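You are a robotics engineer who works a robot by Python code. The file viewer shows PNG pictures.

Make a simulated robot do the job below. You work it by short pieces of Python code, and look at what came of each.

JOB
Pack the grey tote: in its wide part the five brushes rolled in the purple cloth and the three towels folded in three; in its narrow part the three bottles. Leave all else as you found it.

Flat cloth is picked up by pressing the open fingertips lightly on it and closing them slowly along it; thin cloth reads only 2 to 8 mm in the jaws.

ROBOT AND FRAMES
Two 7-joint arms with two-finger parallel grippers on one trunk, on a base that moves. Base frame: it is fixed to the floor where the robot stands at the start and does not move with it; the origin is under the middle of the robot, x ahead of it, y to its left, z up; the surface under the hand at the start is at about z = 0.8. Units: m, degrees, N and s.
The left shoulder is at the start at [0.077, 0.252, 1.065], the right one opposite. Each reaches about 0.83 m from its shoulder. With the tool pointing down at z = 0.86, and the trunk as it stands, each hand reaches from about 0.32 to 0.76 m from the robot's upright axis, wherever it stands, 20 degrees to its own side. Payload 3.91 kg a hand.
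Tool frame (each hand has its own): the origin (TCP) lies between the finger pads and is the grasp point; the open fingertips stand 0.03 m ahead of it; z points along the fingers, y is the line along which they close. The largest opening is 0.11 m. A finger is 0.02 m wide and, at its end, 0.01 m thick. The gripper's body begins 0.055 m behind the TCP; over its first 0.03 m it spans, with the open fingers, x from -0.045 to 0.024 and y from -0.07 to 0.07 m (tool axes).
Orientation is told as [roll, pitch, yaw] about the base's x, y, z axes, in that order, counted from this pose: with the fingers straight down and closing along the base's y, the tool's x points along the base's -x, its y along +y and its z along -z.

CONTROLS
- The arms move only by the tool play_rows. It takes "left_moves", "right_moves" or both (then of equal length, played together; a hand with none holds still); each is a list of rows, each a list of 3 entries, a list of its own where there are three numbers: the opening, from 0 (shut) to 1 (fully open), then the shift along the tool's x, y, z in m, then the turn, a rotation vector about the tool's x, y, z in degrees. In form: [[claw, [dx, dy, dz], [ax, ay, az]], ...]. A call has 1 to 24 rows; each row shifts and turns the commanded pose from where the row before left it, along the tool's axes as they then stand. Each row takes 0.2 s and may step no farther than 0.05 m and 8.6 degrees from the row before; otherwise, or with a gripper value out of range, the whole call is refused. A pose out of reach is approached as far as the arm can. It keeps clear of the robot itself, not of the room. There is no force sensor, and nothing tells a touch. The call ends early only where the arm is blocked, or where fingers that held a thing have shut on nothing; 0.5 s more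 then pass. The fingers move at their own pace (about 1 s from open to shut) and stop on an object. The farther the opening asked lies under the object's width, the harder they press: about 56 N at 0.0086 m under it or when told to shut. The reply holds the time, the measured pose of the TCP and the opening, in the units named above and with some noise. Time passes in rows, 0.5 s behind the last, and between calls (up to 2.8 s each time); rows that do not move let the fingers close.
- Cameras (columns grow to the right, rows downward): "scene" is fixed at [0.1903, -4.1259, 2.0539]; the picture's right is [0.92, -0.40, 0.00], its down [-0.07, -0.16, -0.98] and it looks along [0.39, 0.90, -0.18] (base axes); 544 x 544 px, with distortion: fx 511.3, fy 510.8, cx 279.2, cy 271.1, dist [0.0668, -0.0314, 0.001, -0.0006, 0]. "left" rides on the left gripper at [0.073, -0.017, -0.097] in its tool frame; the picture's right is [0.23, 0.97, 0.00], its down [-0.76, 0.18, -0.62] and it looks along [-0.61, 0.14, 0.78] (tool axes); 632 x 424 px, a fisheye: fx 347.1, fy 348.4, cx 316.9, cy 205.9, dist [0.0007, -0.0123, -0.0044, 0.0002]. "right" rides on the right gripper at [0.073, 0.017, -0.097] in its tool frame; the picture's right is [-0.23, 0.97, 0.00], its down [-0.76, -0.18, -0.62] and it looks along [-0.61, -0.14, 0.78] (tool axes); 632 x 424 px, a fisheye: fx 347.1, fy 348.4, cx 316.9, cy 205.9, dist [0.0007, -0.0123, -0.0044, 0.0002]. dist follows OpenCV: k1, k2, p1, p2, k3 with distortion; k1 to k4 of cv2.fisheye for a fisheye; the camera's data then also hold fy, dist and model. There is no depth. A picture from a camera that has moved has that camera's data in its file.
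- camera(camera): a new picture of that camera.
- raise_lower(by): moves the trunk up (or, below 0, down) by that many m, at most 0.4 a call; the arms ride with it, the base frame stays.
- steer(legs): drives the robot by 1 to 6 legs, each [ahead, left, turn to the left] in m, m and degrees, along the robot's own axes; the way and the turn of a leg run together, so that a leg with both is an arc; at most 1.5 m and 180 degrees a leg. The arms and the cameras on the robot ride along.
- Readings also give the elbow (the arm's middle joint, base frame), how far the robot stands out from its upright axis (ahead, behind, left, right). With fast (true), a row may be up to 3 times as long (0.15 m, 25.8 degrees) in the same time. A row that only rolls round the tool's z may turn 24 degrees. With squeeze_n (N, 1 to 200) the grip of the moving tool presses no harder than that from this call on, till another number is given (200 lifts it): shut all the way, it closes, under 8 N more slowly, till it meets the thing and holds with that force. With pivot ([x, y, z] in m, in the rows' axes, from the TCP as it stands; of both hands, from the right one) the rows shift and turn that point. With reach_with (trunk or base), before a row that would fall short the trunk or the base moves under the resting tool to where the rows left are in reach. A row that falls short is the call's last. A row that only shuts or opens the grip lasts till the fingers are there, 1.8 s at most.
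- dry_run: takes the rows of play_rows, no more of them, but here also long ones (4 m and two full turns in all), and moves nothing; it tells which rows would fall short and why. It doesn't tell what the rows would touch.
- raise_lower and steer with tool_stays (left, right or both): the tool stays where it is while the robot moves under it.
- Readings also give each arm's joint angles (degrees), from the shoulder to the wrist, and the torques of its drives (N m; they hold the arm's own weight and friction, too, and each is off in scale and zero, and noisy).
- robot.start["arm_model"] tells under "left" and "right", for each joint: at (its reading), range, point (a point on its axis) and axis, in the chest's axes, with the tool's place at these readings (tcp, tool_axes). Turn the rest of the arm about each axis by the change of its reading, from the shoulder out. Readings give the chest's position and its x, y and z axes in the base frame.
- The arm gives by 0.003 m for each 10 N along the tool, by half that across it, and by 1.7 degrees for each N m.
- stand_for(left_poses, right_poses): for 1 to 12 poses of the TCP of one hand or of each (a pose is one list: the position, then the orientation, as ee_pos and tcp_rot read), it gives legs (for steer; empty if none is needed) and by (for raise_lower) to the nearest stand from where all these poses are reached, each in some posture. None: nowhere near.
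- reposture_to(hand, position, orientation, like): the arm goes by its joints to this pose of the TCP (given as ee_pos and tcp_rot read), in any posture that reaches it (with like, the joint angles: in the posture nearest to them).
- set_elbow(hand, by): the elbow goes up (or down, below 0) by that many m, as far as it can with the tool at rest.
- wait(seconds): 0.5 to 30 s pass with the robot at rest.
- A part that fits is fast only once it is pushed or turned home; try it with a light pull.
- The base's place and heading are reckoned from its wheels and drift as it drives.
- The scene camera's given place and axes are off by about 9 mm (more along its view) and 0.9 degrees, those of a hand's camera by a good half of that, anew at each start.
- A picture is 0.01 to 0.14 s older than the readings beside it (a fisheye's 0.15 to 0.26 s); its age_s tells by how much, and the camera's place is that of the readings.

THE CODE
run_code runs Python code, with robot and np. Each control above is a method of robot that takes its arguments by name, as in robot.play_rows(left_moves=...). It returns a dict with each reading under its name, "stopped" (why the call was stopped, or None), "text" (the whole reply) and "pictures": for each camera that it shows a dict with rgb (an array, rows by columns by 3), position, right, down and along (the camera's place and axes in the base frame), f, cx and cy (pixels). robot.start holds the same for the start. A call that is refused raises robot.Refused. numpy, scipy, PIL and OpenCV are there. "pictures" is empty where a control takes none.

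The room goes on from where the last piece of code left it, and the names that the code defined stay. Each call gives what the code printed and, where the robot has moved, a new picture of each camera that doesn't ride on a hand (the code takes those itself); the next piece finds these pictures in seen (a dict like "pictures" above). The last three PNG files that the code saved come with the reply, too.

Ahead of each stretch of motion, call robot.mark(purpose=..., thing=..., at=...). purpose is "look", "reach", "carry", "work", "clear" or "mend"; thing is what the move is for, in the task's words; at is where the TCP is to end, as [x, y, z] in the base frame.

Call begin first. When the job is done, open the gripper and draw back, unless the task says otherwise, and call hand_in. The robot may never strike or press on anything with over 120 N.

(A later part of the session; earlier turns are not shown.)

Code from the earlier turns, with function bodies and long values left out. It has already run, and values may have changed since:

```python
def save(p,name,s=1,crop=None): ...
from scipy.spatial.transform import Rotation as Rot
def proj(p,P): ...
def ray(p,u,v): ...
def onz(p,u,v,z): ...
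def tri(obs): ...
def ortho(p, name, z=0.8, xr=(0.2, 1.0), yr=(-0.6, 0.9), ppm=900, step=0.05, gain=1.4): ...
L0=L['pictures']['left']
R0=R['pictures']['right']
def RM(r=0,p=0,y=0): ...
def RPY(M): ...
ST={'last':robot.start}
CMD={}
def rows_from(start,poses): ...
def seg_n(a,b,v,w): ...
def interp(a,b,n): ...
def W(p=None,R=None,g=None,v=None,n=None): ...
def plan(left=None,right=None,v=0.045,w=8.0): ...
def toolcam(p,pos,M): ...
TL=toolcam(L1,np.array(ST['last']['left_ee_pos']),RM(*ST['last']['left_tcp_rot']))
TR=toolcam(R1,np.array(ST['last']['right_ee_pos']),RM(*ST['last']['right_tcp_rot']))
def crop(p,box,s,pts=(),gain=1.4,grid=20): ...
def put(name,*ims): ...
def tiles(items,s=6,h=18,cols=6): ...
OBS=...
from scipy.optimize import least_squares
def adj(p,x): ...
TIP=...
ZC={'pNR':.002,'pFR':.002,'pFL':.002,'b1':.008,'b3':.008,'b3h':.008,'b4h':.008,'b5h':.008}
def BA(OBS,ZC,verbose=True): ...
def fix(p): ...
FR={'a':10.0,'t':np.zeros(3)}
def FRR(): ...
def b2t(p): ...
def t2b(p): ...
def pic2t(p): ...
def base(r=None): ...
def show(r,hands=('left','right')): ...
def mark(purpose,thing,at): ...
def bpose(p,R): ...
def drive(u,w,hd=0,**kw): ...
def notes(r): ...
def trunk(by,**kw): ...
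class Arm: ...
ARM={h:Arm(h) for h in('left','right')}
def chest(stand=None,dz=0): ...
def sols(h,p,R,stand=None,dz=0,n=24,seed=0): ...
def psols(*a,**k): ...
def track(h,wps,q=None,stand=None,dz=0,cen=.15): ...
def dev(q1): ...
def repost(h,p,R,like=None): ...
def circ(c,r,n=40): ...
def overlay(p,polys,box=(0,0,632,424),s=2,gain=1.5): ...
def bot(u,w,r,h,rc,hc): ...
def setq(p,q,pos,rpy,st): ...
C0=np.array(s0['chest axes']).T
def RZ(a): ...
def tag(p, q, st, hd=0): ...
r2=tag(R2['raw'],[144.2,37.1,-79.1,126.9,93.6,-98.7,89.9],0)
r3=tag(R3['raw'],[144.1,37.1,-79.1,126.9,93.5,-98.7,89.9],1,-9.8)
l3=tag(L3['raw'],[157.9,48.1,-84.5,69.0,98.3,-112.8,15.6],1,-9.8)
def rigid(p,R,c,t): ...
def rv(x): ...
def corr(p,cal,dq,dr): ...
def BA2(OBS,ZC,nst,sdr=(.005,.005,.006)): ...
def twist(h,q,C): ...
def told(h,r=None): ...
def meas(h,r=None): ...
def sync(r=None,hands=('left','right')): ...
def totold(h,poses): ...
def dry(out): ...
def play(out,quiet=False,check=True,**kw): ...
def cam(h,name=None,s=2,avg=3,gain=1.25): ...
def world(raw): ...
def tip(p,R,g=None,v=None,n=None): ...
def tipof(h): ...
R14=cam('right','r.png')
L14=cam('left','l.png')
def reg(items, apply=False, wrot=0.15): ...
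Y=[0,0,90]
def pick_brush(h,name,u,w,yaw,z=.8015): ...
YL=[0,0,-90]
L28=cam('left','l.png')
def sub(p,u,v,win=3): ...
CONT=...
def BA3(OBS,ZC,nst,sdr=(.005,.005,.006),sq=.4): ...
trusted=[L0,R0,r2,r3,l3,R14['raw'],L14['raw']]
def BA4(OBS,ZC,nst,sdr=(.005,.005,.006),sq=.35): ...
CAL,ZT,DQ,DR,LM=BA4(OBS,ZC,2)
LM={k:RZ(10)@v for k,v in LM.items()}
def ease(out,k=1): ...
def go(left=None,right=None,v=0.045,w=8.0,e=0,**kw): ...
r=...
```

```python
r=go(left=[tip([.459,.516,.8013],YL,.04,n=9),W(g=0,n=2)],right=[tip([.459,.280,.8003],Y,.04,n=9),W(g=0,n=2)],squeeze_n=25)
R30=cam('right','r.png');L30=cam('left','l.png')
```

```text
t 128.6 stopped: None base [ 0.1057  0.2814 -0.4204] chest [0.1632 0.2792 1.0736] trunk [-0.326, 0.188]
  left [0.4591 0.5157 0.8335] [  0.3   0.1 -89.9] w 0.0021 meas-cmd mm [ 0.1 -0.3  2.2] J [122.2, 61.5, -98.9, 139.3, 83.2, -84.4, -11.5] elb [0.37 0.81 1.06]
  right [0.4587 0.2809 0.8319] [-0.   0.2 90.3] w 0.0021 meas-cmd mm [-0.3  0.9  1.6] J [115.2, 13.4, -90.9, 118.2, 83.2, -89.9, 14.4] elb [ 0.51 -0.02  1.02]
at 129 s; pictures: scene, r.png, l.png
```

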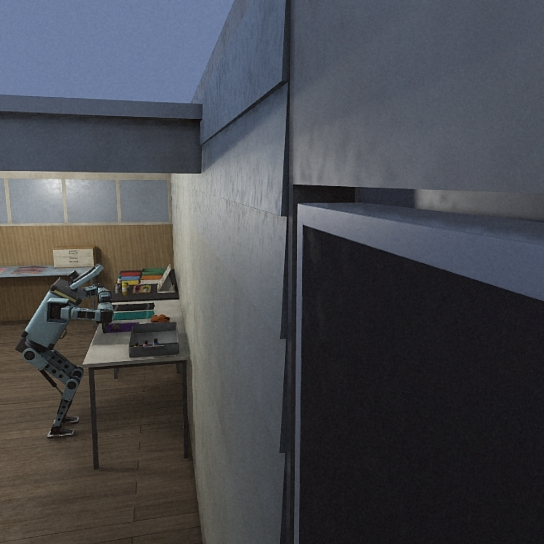

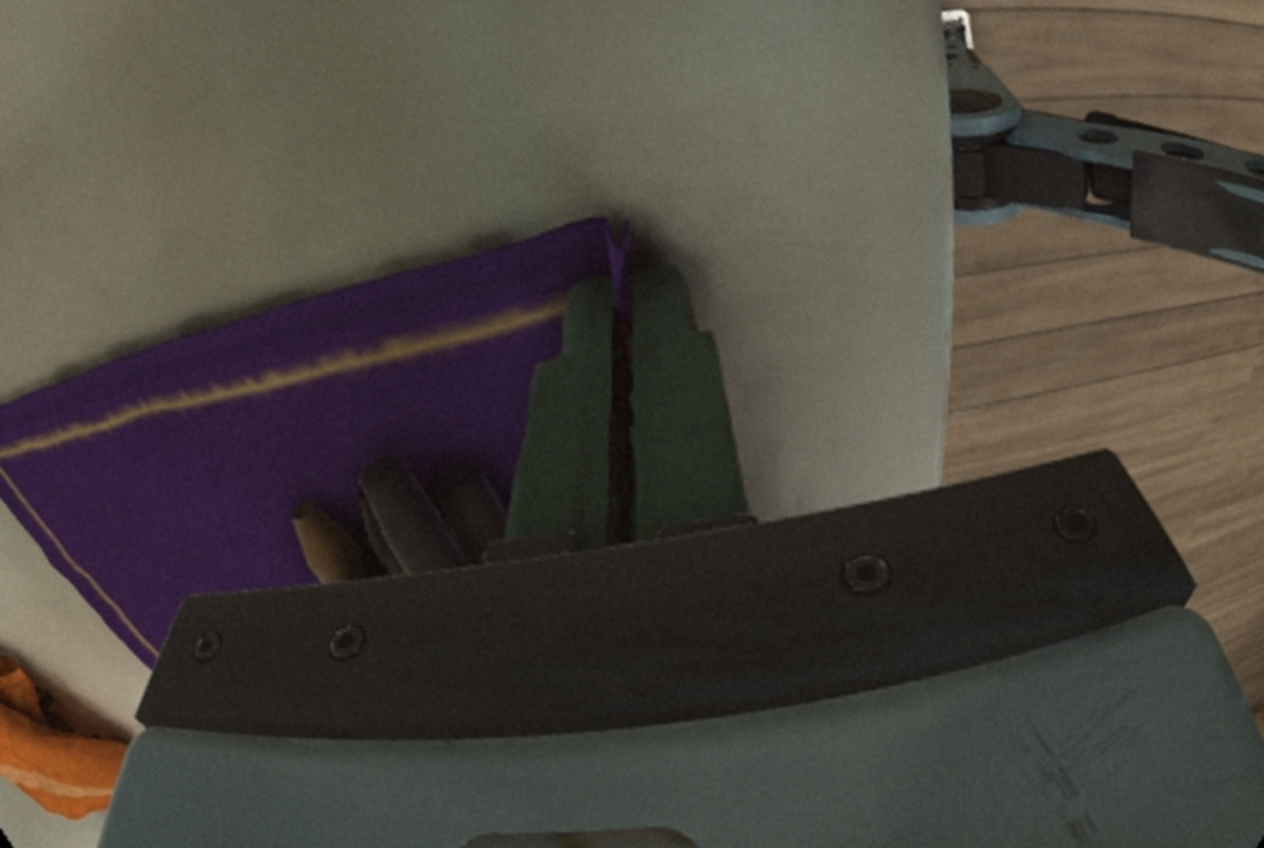

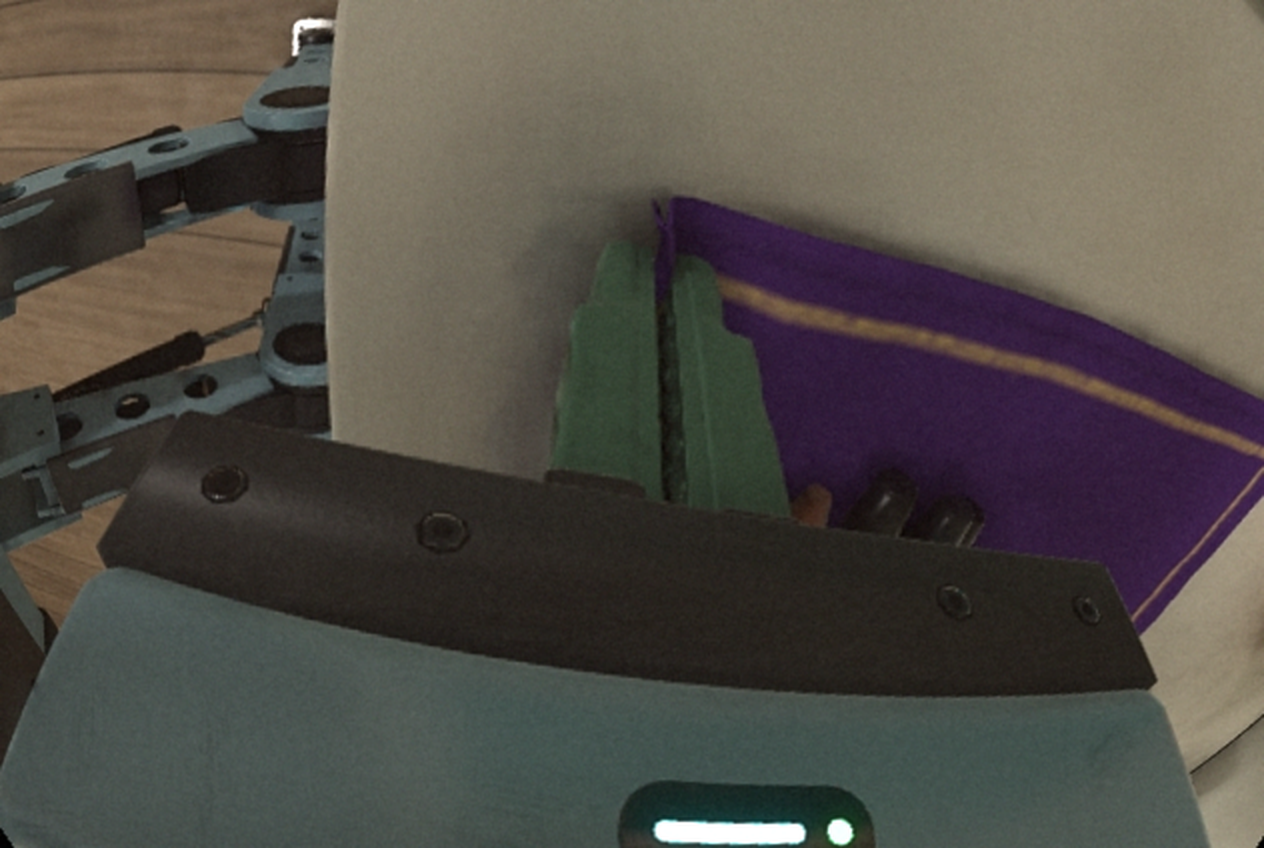

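```python
def RY(a): return Rot.from_euler('y',a,degrees=True).as_matrix()
def RX(a): return Rot.from_euler('x',a,degrees=True).as_matrix()
def both(pts,wl,wr,v=.02,dzl=0):
    # pts: (u,z,tilt[,g]) of the fingertips; tilt>0: fingers point back to the robot
    Lw=[];Rw=[]
    for p in pts:
        g=p[3] if len(p)>3 else None;n=p[4] if len(p)>4 else None
        Lw.append(tip([p[0],wl,p[1]+dzl],RY(p[2])@RM(0,0,-90),g,v,n));Rw.append(tip([p[0],wr,p[1]],RY(p[2])@RM(0,0,90),g,v,n))
    return dict(left=Lw,right=Rw)
mark('work','purple cloth',[.555,.28,.865])
r=go(**both([(.461,.812,0),(.469,.828,7),(.486,.845,18),(.51,.852,33),(.534,.845,48)],.516,.280,v=.014),e=1)
R31=cam('right','r.png');L31=cam('left','l.png')
```

```text
t 131.4 stopped: None base [ 0.1057  0.2814 -0.4204] chest [0.1639 0.2791 1.0731] trunk [-0.326, 0.188]
  left [0.5564 0.516  0.8656] [-47.5   0.1 -90. ] w 0.0021 meas-cmd mm [ 0.1 -0.   0.5] J [124.1, 37.2, -104.8, 82.9, 127.4, -110.5, -42.3] elb [0.47 0.71 1.06]
  right [0.556  0.2802 0.8651] [47.9  0.3 89.9] w 0.0021 meas-cmd mm [-0.3  0.2 -0. ] J [114.6, 3.3, -89.8, 61.6, 126.2, -109.0, -25.2] elb [0.51 0.04 1.02]
at 131 s; pictures: scene, r.png, l.png
```

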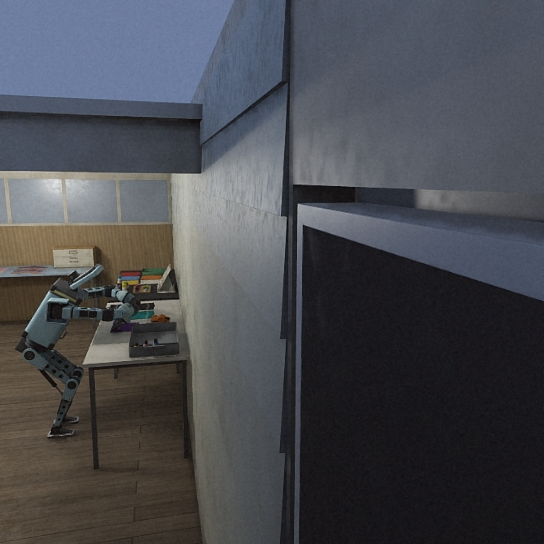

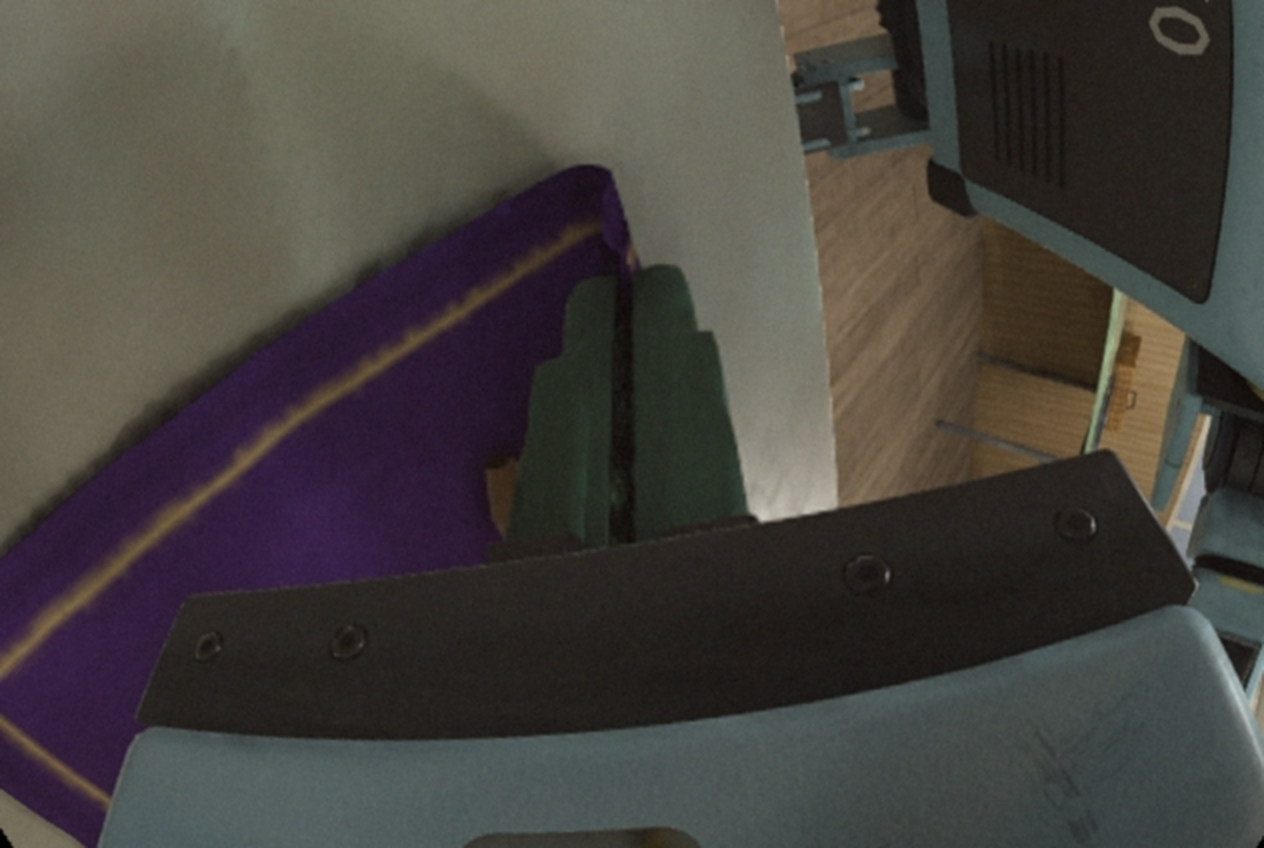

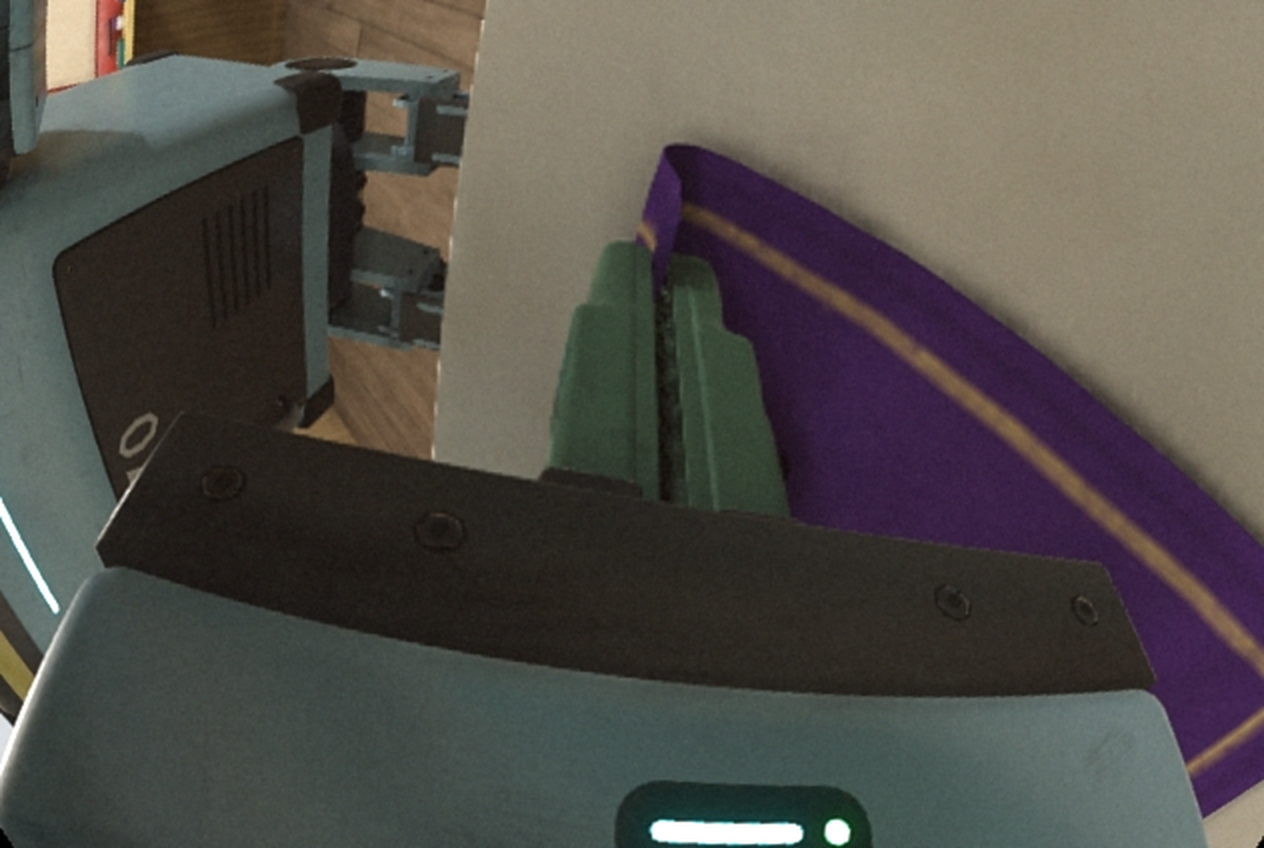

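```python
r=go(**both([(.544,.836,48),(.544,.836,48,.35,4)],.516,.280,v=.008),e=2)
R32=cam('right','r.png');L32=cam('left','l.png')
```

```text
t 134.4 stopped: None base [ 0.1057  0.2814 -0.4204] chest [0.164  0.2791 1.0731] trunk [-0.326, 0.188]
  left [0.5668 0.5164 0.8566] [-47.8   0.1 -90. ] w 0.0391 meas-cmd mm [0.5 0.4 0.5] J [125.5, 34.9, -109.3, 79.3, 128.7, -109.2, -45.8] elb [0.47 0.7  1.07]
  right [0.5666 0.2804 0.8556] [48.4  0.1 89.9] w 0.0391 meas-cmd mm [ 0.3  0.4 -0.5] J [115.7, 1.4, -93.9, 56.6, 128.2, -108.7, -29.7] elb [0.51 0.05 1.02]
at 134 s; pictures: scene, r.png, l.png
```

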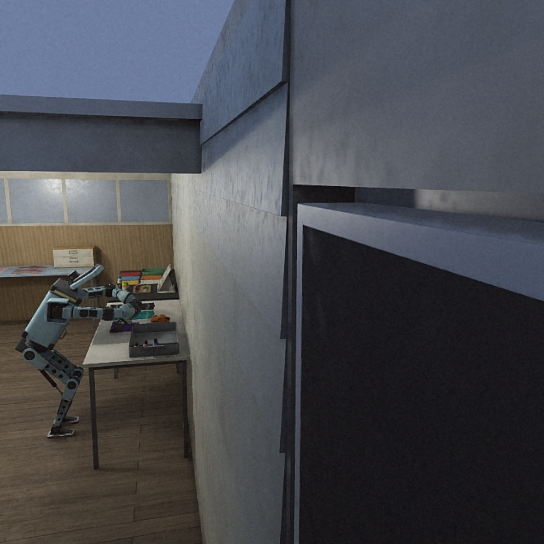

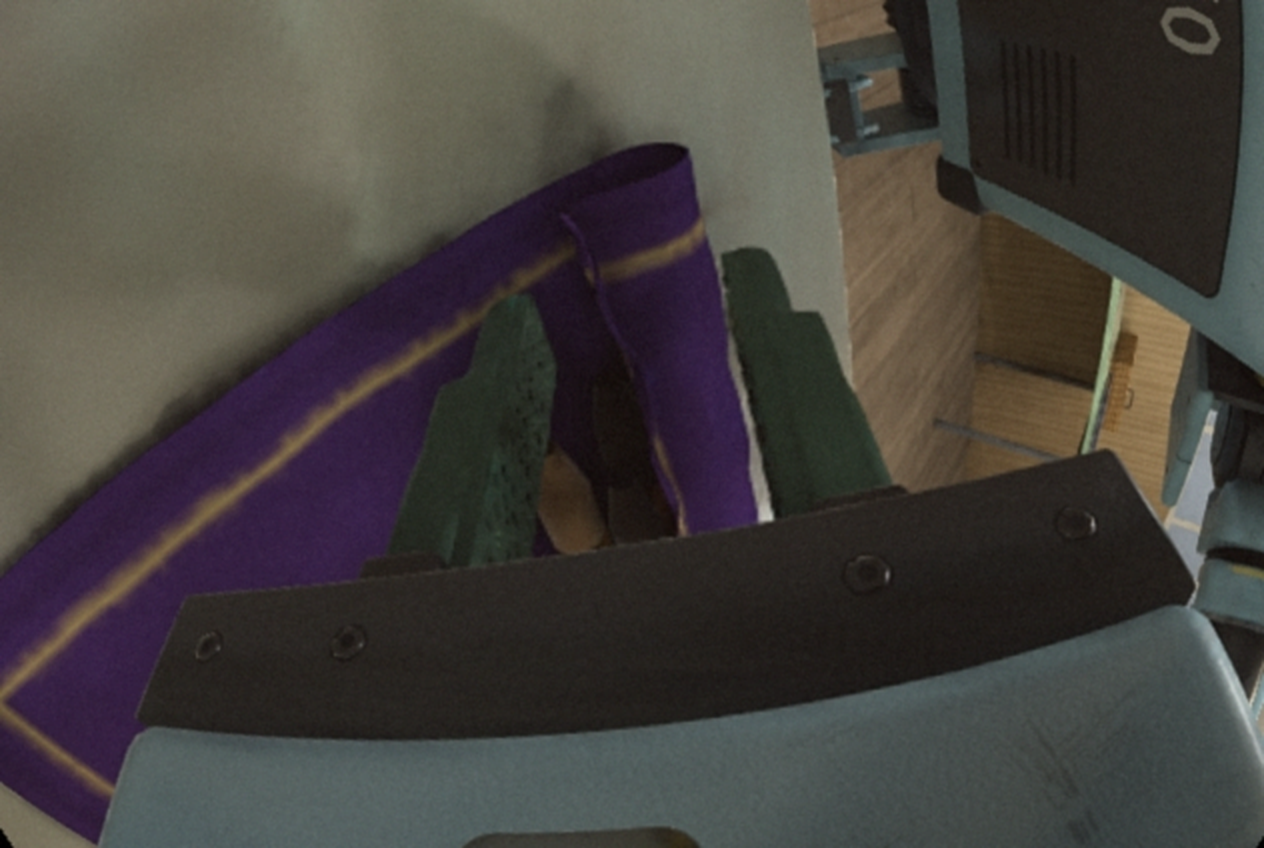

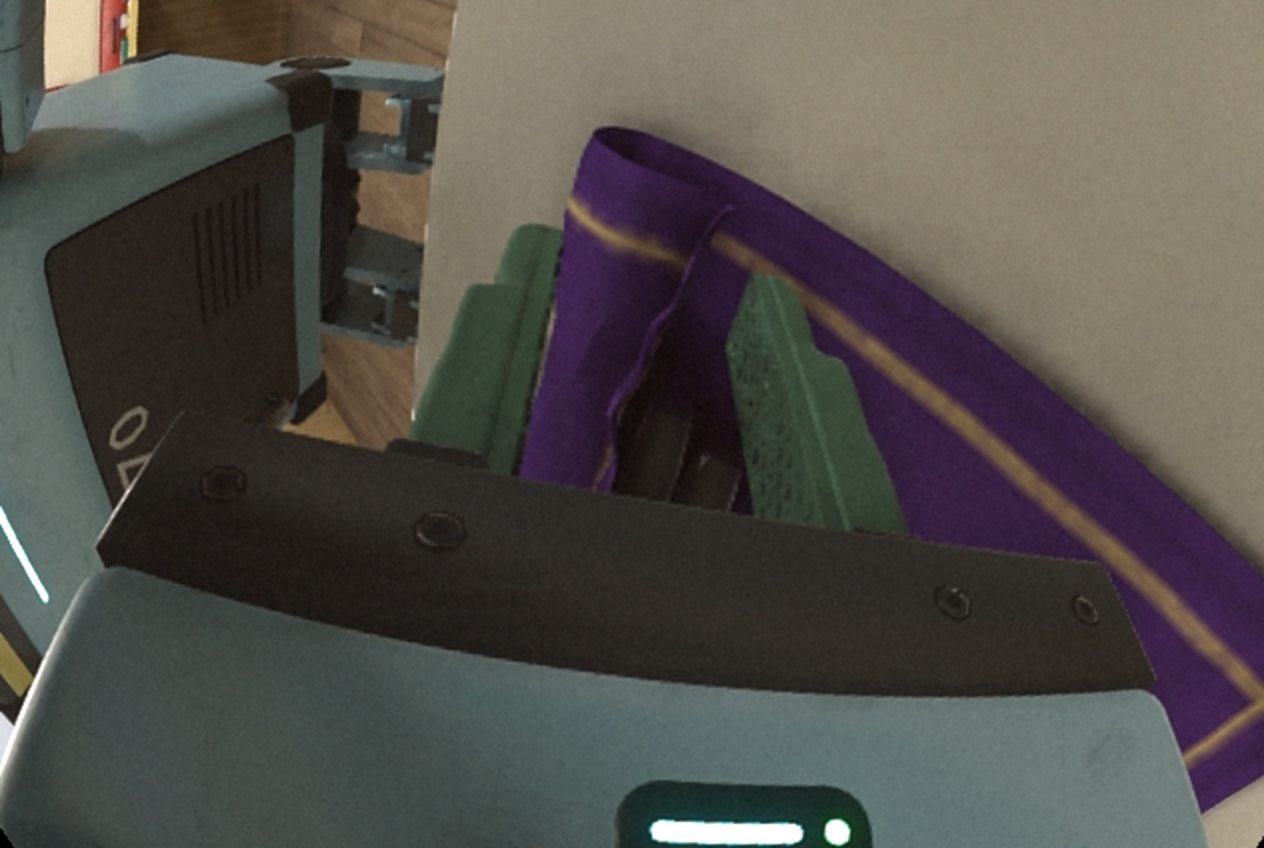

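```python
mark('clear','purple cloth',[.62,.28,.93])
r=go(**both([(.575,.868,42),(.60,.905,30)],.516,.280,v=.025),e=2)
R33=cam('right','r.png',gain=1.6);L33=cam('left','l.png',gain=1.6)
```

```text
t 135.8 stopped: None base [ 0.1057  0.2814 -0.4204] chest [0.1637 0.2795 1.0738] trunk [-0.326, 0.188]
  left [0.6151 0.5172 0.9317] [-29.8  -0.2 -89.9] w 0.0391 meas-cmd mm [0.1 1.2 0.7] J [134.5, 36.2, -103.9, 80.1, 121.7, -107.1, -45.1] elb [0.46 0.7  1.12]
  right [0.6158 0.2802 0.9296] [30.4  0.1 89.8] w 0.0391 meas-cmd mm [ 0.8  0.2 -1.3] J [127.1, 1.7, -92.8, 57.4, 122.0, -105.9, -30.5] elb [0.51 0.05 1.09]
at 136 s; pictures: scene, r.png, l.png
```

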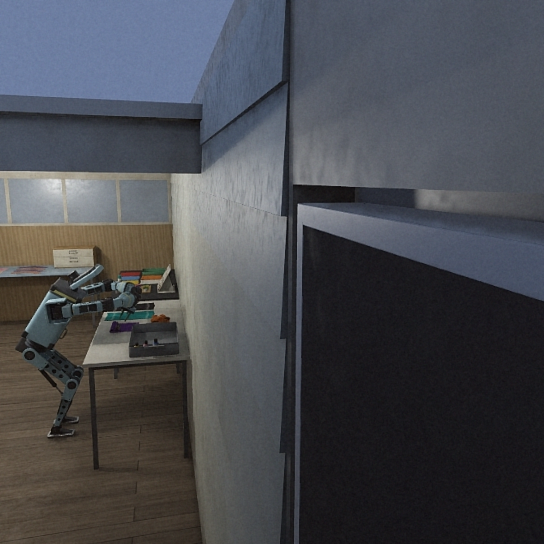

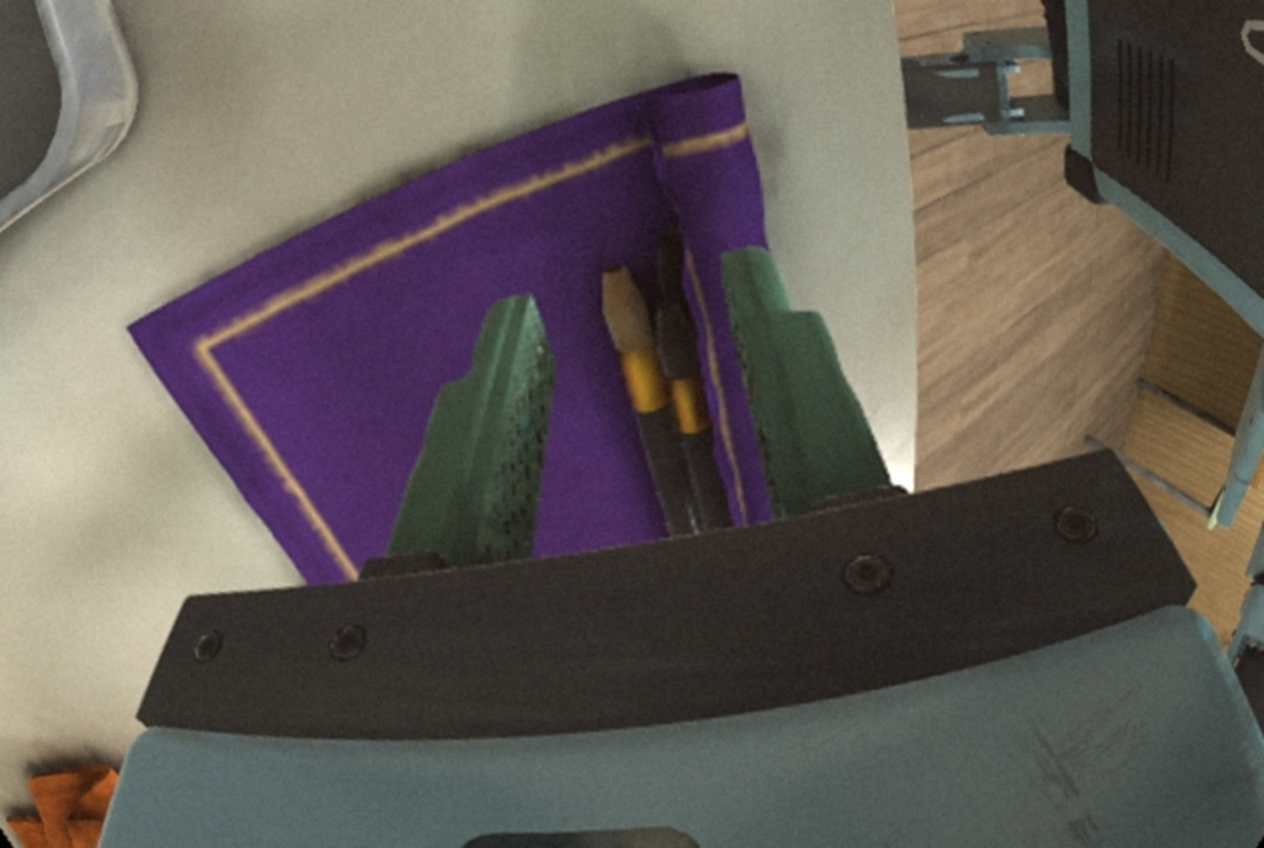

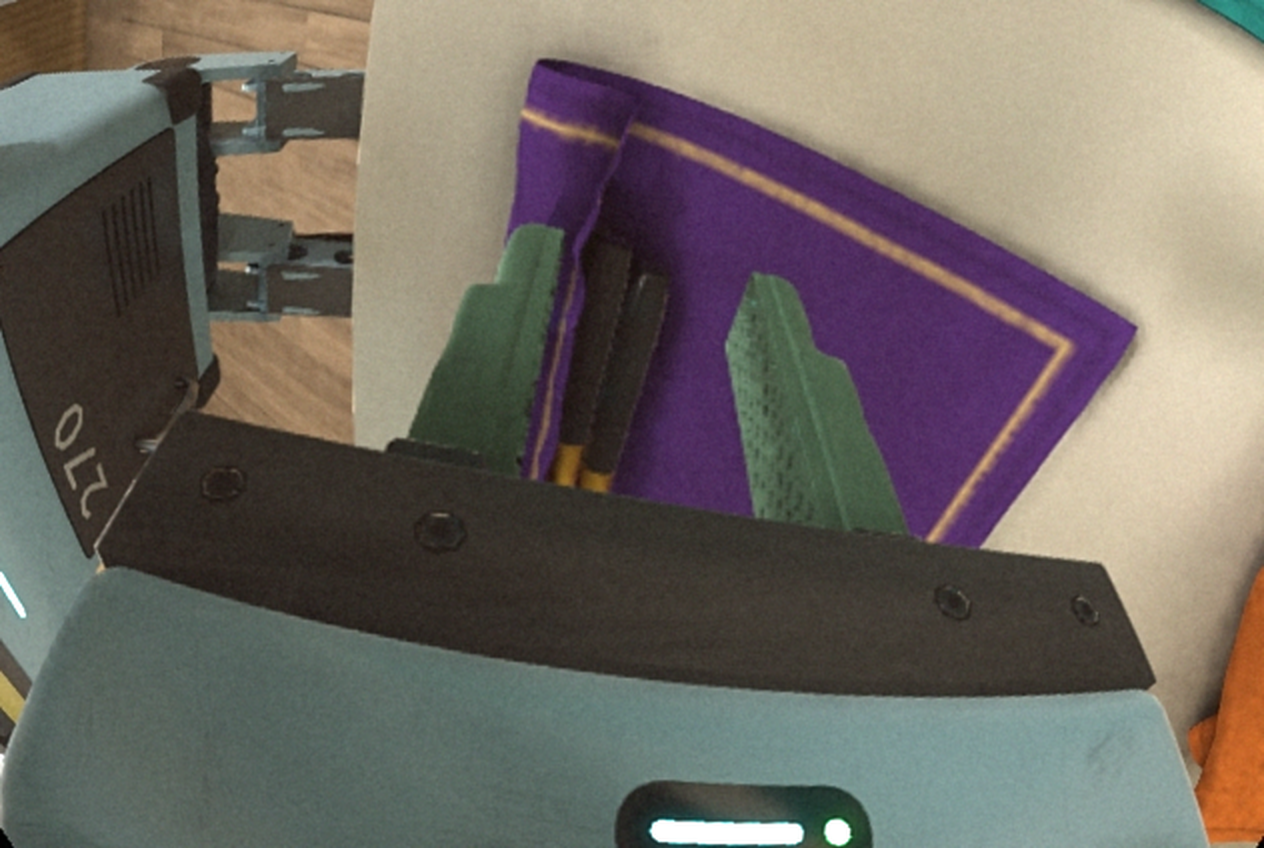

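```python
put('a.png',crop(R32,(250,50,400,280),4,gain=2.6),crop(R33,(270,20,420,280),4,gain=2.4))
put('b.png',crop(L32,(250,50,400,260),4,gain=2.6),crop(L33,(230,20,380,260),4,gain=2.4))
Sa=cam('scene',avg=12); save(Sa,'s.png',14,(95,305,155,345))
```

```text
at 136 s; pictures: a.png, b.png, s.png
```

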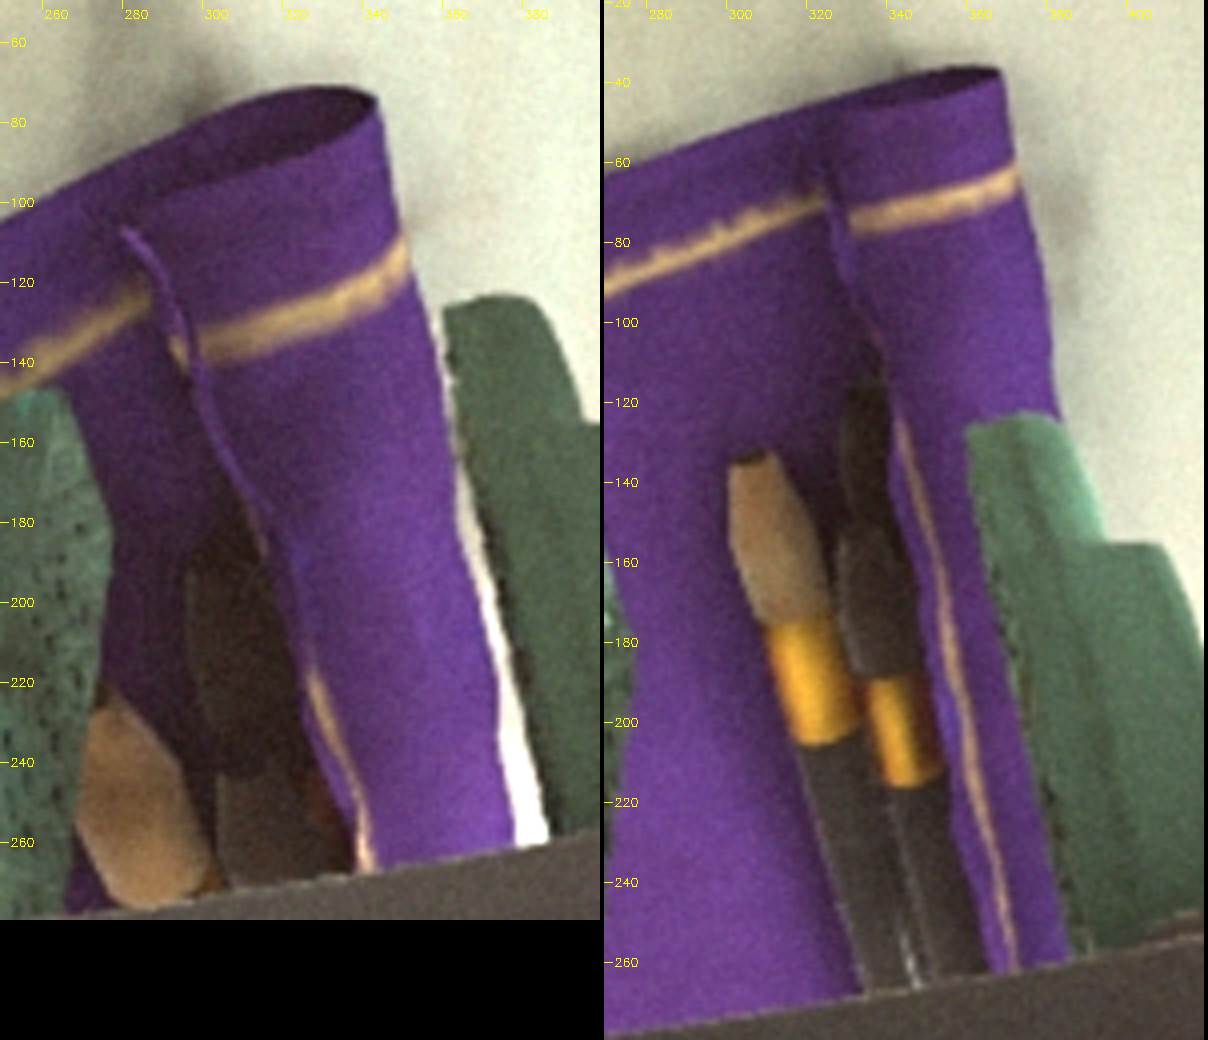

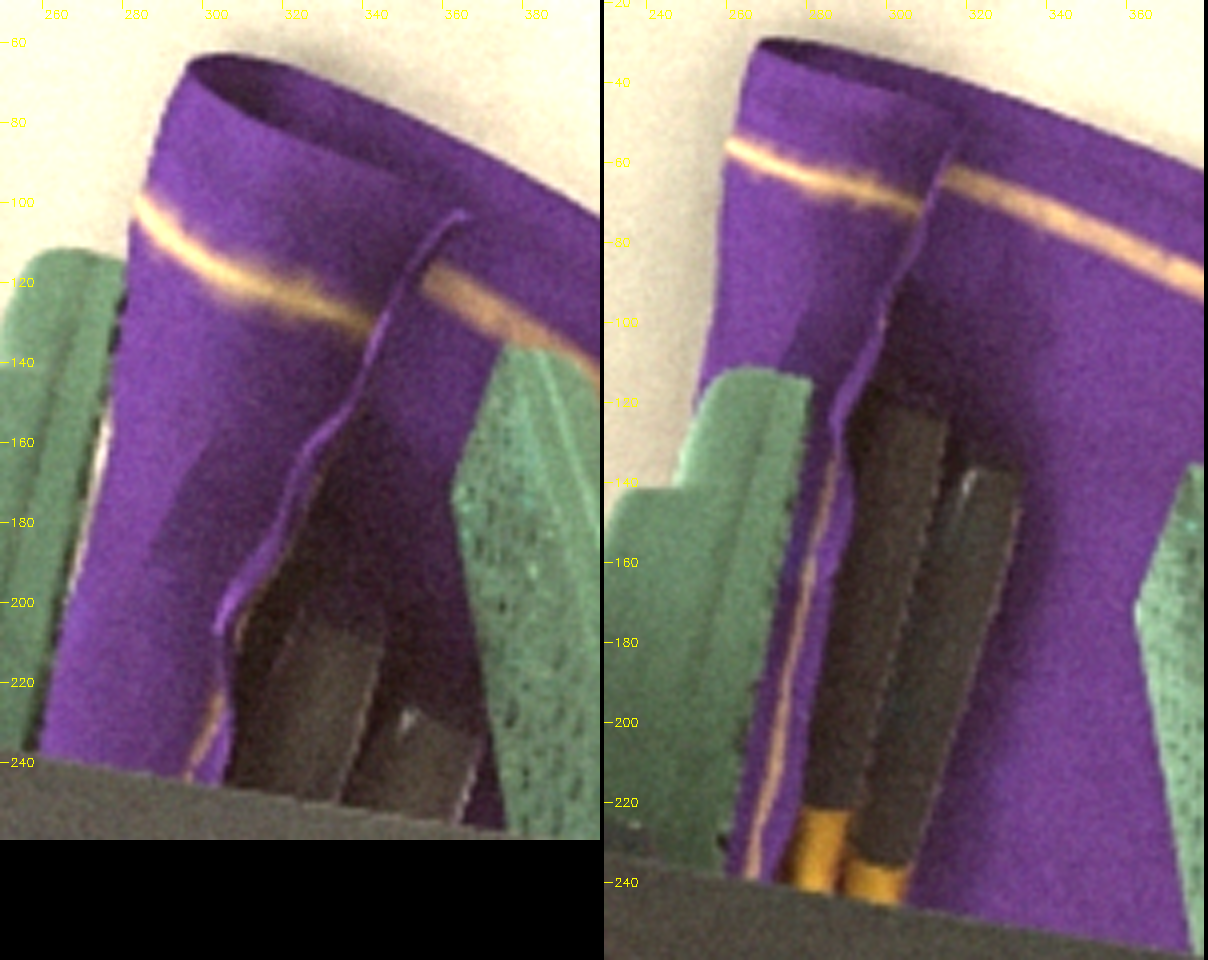

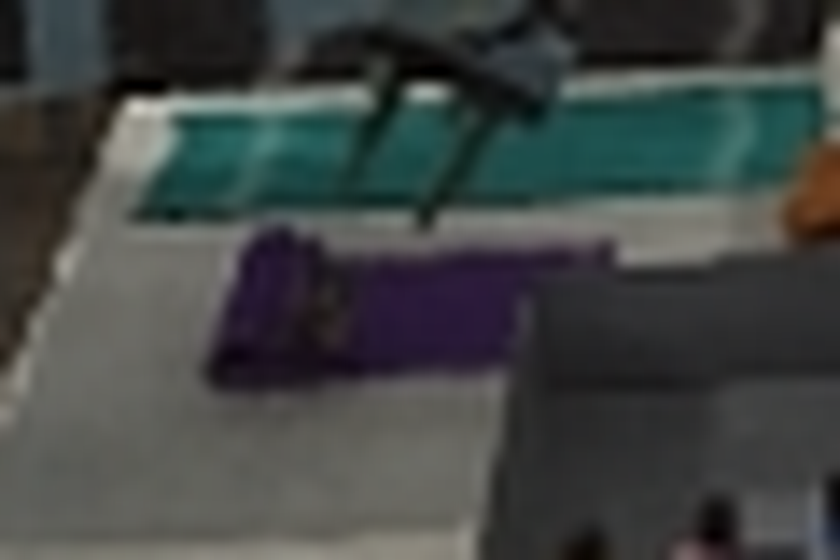

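```python
def onw(p,u,v,w):
    r=ray(p,u,v);o=np.asarray(p['position']);return o+r*(w-o[1])/r[1]
print('R32 edge',[onw(R32,u,v,.257)[[0,2]] for u,v in[(300,77),(325,71),(344,75),(330,88),(310,94),(292,98),(280,106)]])
print('R32 line',[onw(R32,u,v,.275)[[0,2]] for u,v in[(270,130),(350,111),(340,123),(320,130),(298,137)]])
print('L32 edge',[onw(L32,u,v,.537)[[0,2]] for u,v in[(330,67),(305,63),(297,67),(310,81),(335,91),(358,99),(365,102)]])
print('L32 line',[onw(L32,u,v,.519)[[0,2]] for u,v in[(380,131),(285,100),(300,116),(320,124),(342,131)]])
print('apexR',tri([(R32,344,75),(R33,368.5,38)]),'apexL',tri([(L32,297,66),(L33,268,31)]),'cornerL',tri([(L32,365,102),(L33,320,50)]),'cornerR',tri([(R32,280,106),(R33,323,53)]))
print('kinkL',tri([(L32,304,206),(L33,287,126)]),'b2 end',tri([(L32,336,200),(L33,308,123)]),'A tip',tri([(R32,274,224),(R33,306,134)]))
# the hem in the middle: both cameras see the line
for u,v in[(349,215),(356,228),(365,262)]: print('R33 hem ray at z',[onz(R33,u,v,z)[:2] for z in(.835,.845,.855)])
for u,v in[(286,180),(277,220)]: print('L33 hem ray at z',[onz(L33,u,v,z)[:2] for z in(.835,.845,.855)])
print('far corners',onz(R33,64,163.5,.803),onz(L33,568.5,163,.803))
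print('b2 ferrule',tri([(R33,345,216),(L33,285,222)]))
```

```text
R32 edge [array([0.5169, 0.8083]), array([0.5081, 0.8174]), array([0.5125, 0.8325]), array([0.5278, 0.8367]), array([0.5351, 0.8316]), array([0.54  , 0.8257]), array([0.5478, 0.8264])]
R32 line [array([0.5408, 0.8039]), array([0.5134, 0.8323]), array([0.5255, 0.8356]), array([0.5338, 0.8306]), array([0.5421, 0.8247])]
L32 edge [array([0.5072, 0.8046]), array([0.5007, 0.8166]), array([0.5062, 0.8264]), array([0.5241, 0.8335]), array([0.5359, 0.8294]), array([0.5449, 0.8243]), array([0.548 , 0.8232])]
L32 line [array([0.5466, 0.8013]), array([0.5052, 0.8286]), array([0.5228, 0.8332]), array([0.5322, 0.829 ]), array([0.5408, 0.823 ])]
apexR (array([0.5058, 0.26  , 0.8266]), [array([-0.1,  0.5]), array([ 0.1, -0.4])]) apexL (array([0.5033, 0.5363, 0.8238]), [array([0.1, 0.3]), array([-0. , -0.2])]) cornerL (array([0.5406, 0.5321, 0.812 ]), [array([0.4, 1. ]), array([-0.3, -0.6])]) cornerR (array([0.5339, 0.2649, 0.8083]), [array([ 0.1, -0.3]), array([-0.1,  0.2])])
kinkL (array([0.54  , 0.4777, 0.8334]), [array([0.5, 0.7]), array([-0.4, -0.4])]) b2 end (array([0.5454, 0.4777, 0.8146]), [array([1.7, 2.5]), array([-1.4, -1.5])]) A tip (array([0.5634, 0.3154, 0.8119]), [array([-1.5,  1.7]), array([ 1.2, -0.9])])
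R33 hem ray at z [array([0.5576, 0.3834]), array([0.5625, 0.3742]), array([0.5675, 0.3649])]
R33 hem ray at z [array([0.554 , 0.3998]), array([0.5592, 0.3897]), array([0.5643, 0.3796])]
R33 hem ray at z [array([0.5523, 0.4432]), array([0.5576, 0.4308]), array([0.5628, 0.4184])]
L33 hem ray at z [array([0.5498, 0.4363]), array([0.5549, 0.444 ]), array([0.56  , 0.4517])]
L33 hem ray at z [array([0.5495, 0.3953]), array([0.5546, 0.4051]), array([0.5597, 0.4149])]
far corners [0.7216 0.2571 0.803 ] [0.7232 0.5335 0.803 ]
b2 ferrule (array([0.5551, 0.3906, 0.8266]), [array([ 2.2, -0.5]), array([2.1, 0.5])])
at 136 s; pictures: none, as the robot has not moved
```

```python
mark('reach','purple cloth',[.7055,.28,.83])
r=drive(0.07,0.395,0,tool_stays='both')
r=go(**both([(.67,.875,10,.38),(.7045,.84,0,.38)],.514,.280,v=.04),e=2);sync()
R34=cam('right','r.png',gain=1.5);L34=cam('left','l.png',gain=1.5)
put('b.png',ortho(L34,None,z=.803,xr=(.46,.78),yr=(.36,.60),ppm=2200,step=.02),ortho(R34,None,z=.803,xr=(.46,.78),yr=(.18,.44),ppm=2200,step=.02))
```

```text
t 138.9 stopped: None base [0.0674 0.3973 0.0796] chest [0.128  0.3951 1.0733] trunk [-0.326, 0.189]
  left [0.6151 0.5165 0.9309] [-30.   -0.1 -90.2] w 0.0391 meas-cmd mm [0. 0. 0.] J [132.1, 15.7, -102.8, 61.4, 124.6, -107.2, -43.6] elb [0.47 0.71 1.11]
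  right [0.6134 0.2812 0.93  ] [30.4  0.1 90.1] w 0.0391 meas-cmd mm [0. 0. 0.] J [127.6, 15.2, -94.0, 60.8, 119.0, -109.9, -40.4] elb [0.47 0.09 1.09]
t 140.5 stopped: None base [0.0672 0.3974 0.0796] chest [0.1275 0.3953 1.0738] trunk [-0.326, 0.189]
  left [0.704  0.5144 0.8708] [  0.1   0.  -89.9] w 0.0421 meas-cmd mm [-0.5  0.4  0.8] J [130.4, 16.1, -106.2, 63.9, 103.4, -81.3, -44.2] elb [0.47 0.71 1.1 ]
  right [0.7046 0.2802 0.8702] [ 0.2 -0.  89.9] w 0.0421 meas-cmd mm [0.1 0.2 0.2] J [126.0, 16.0, -97.5, 62.9, 97.0, -84.7, -43.5] elb [0.47 0.08 1.08]
at 141 s; pictures: scene, r.png, l.png, b.png
```

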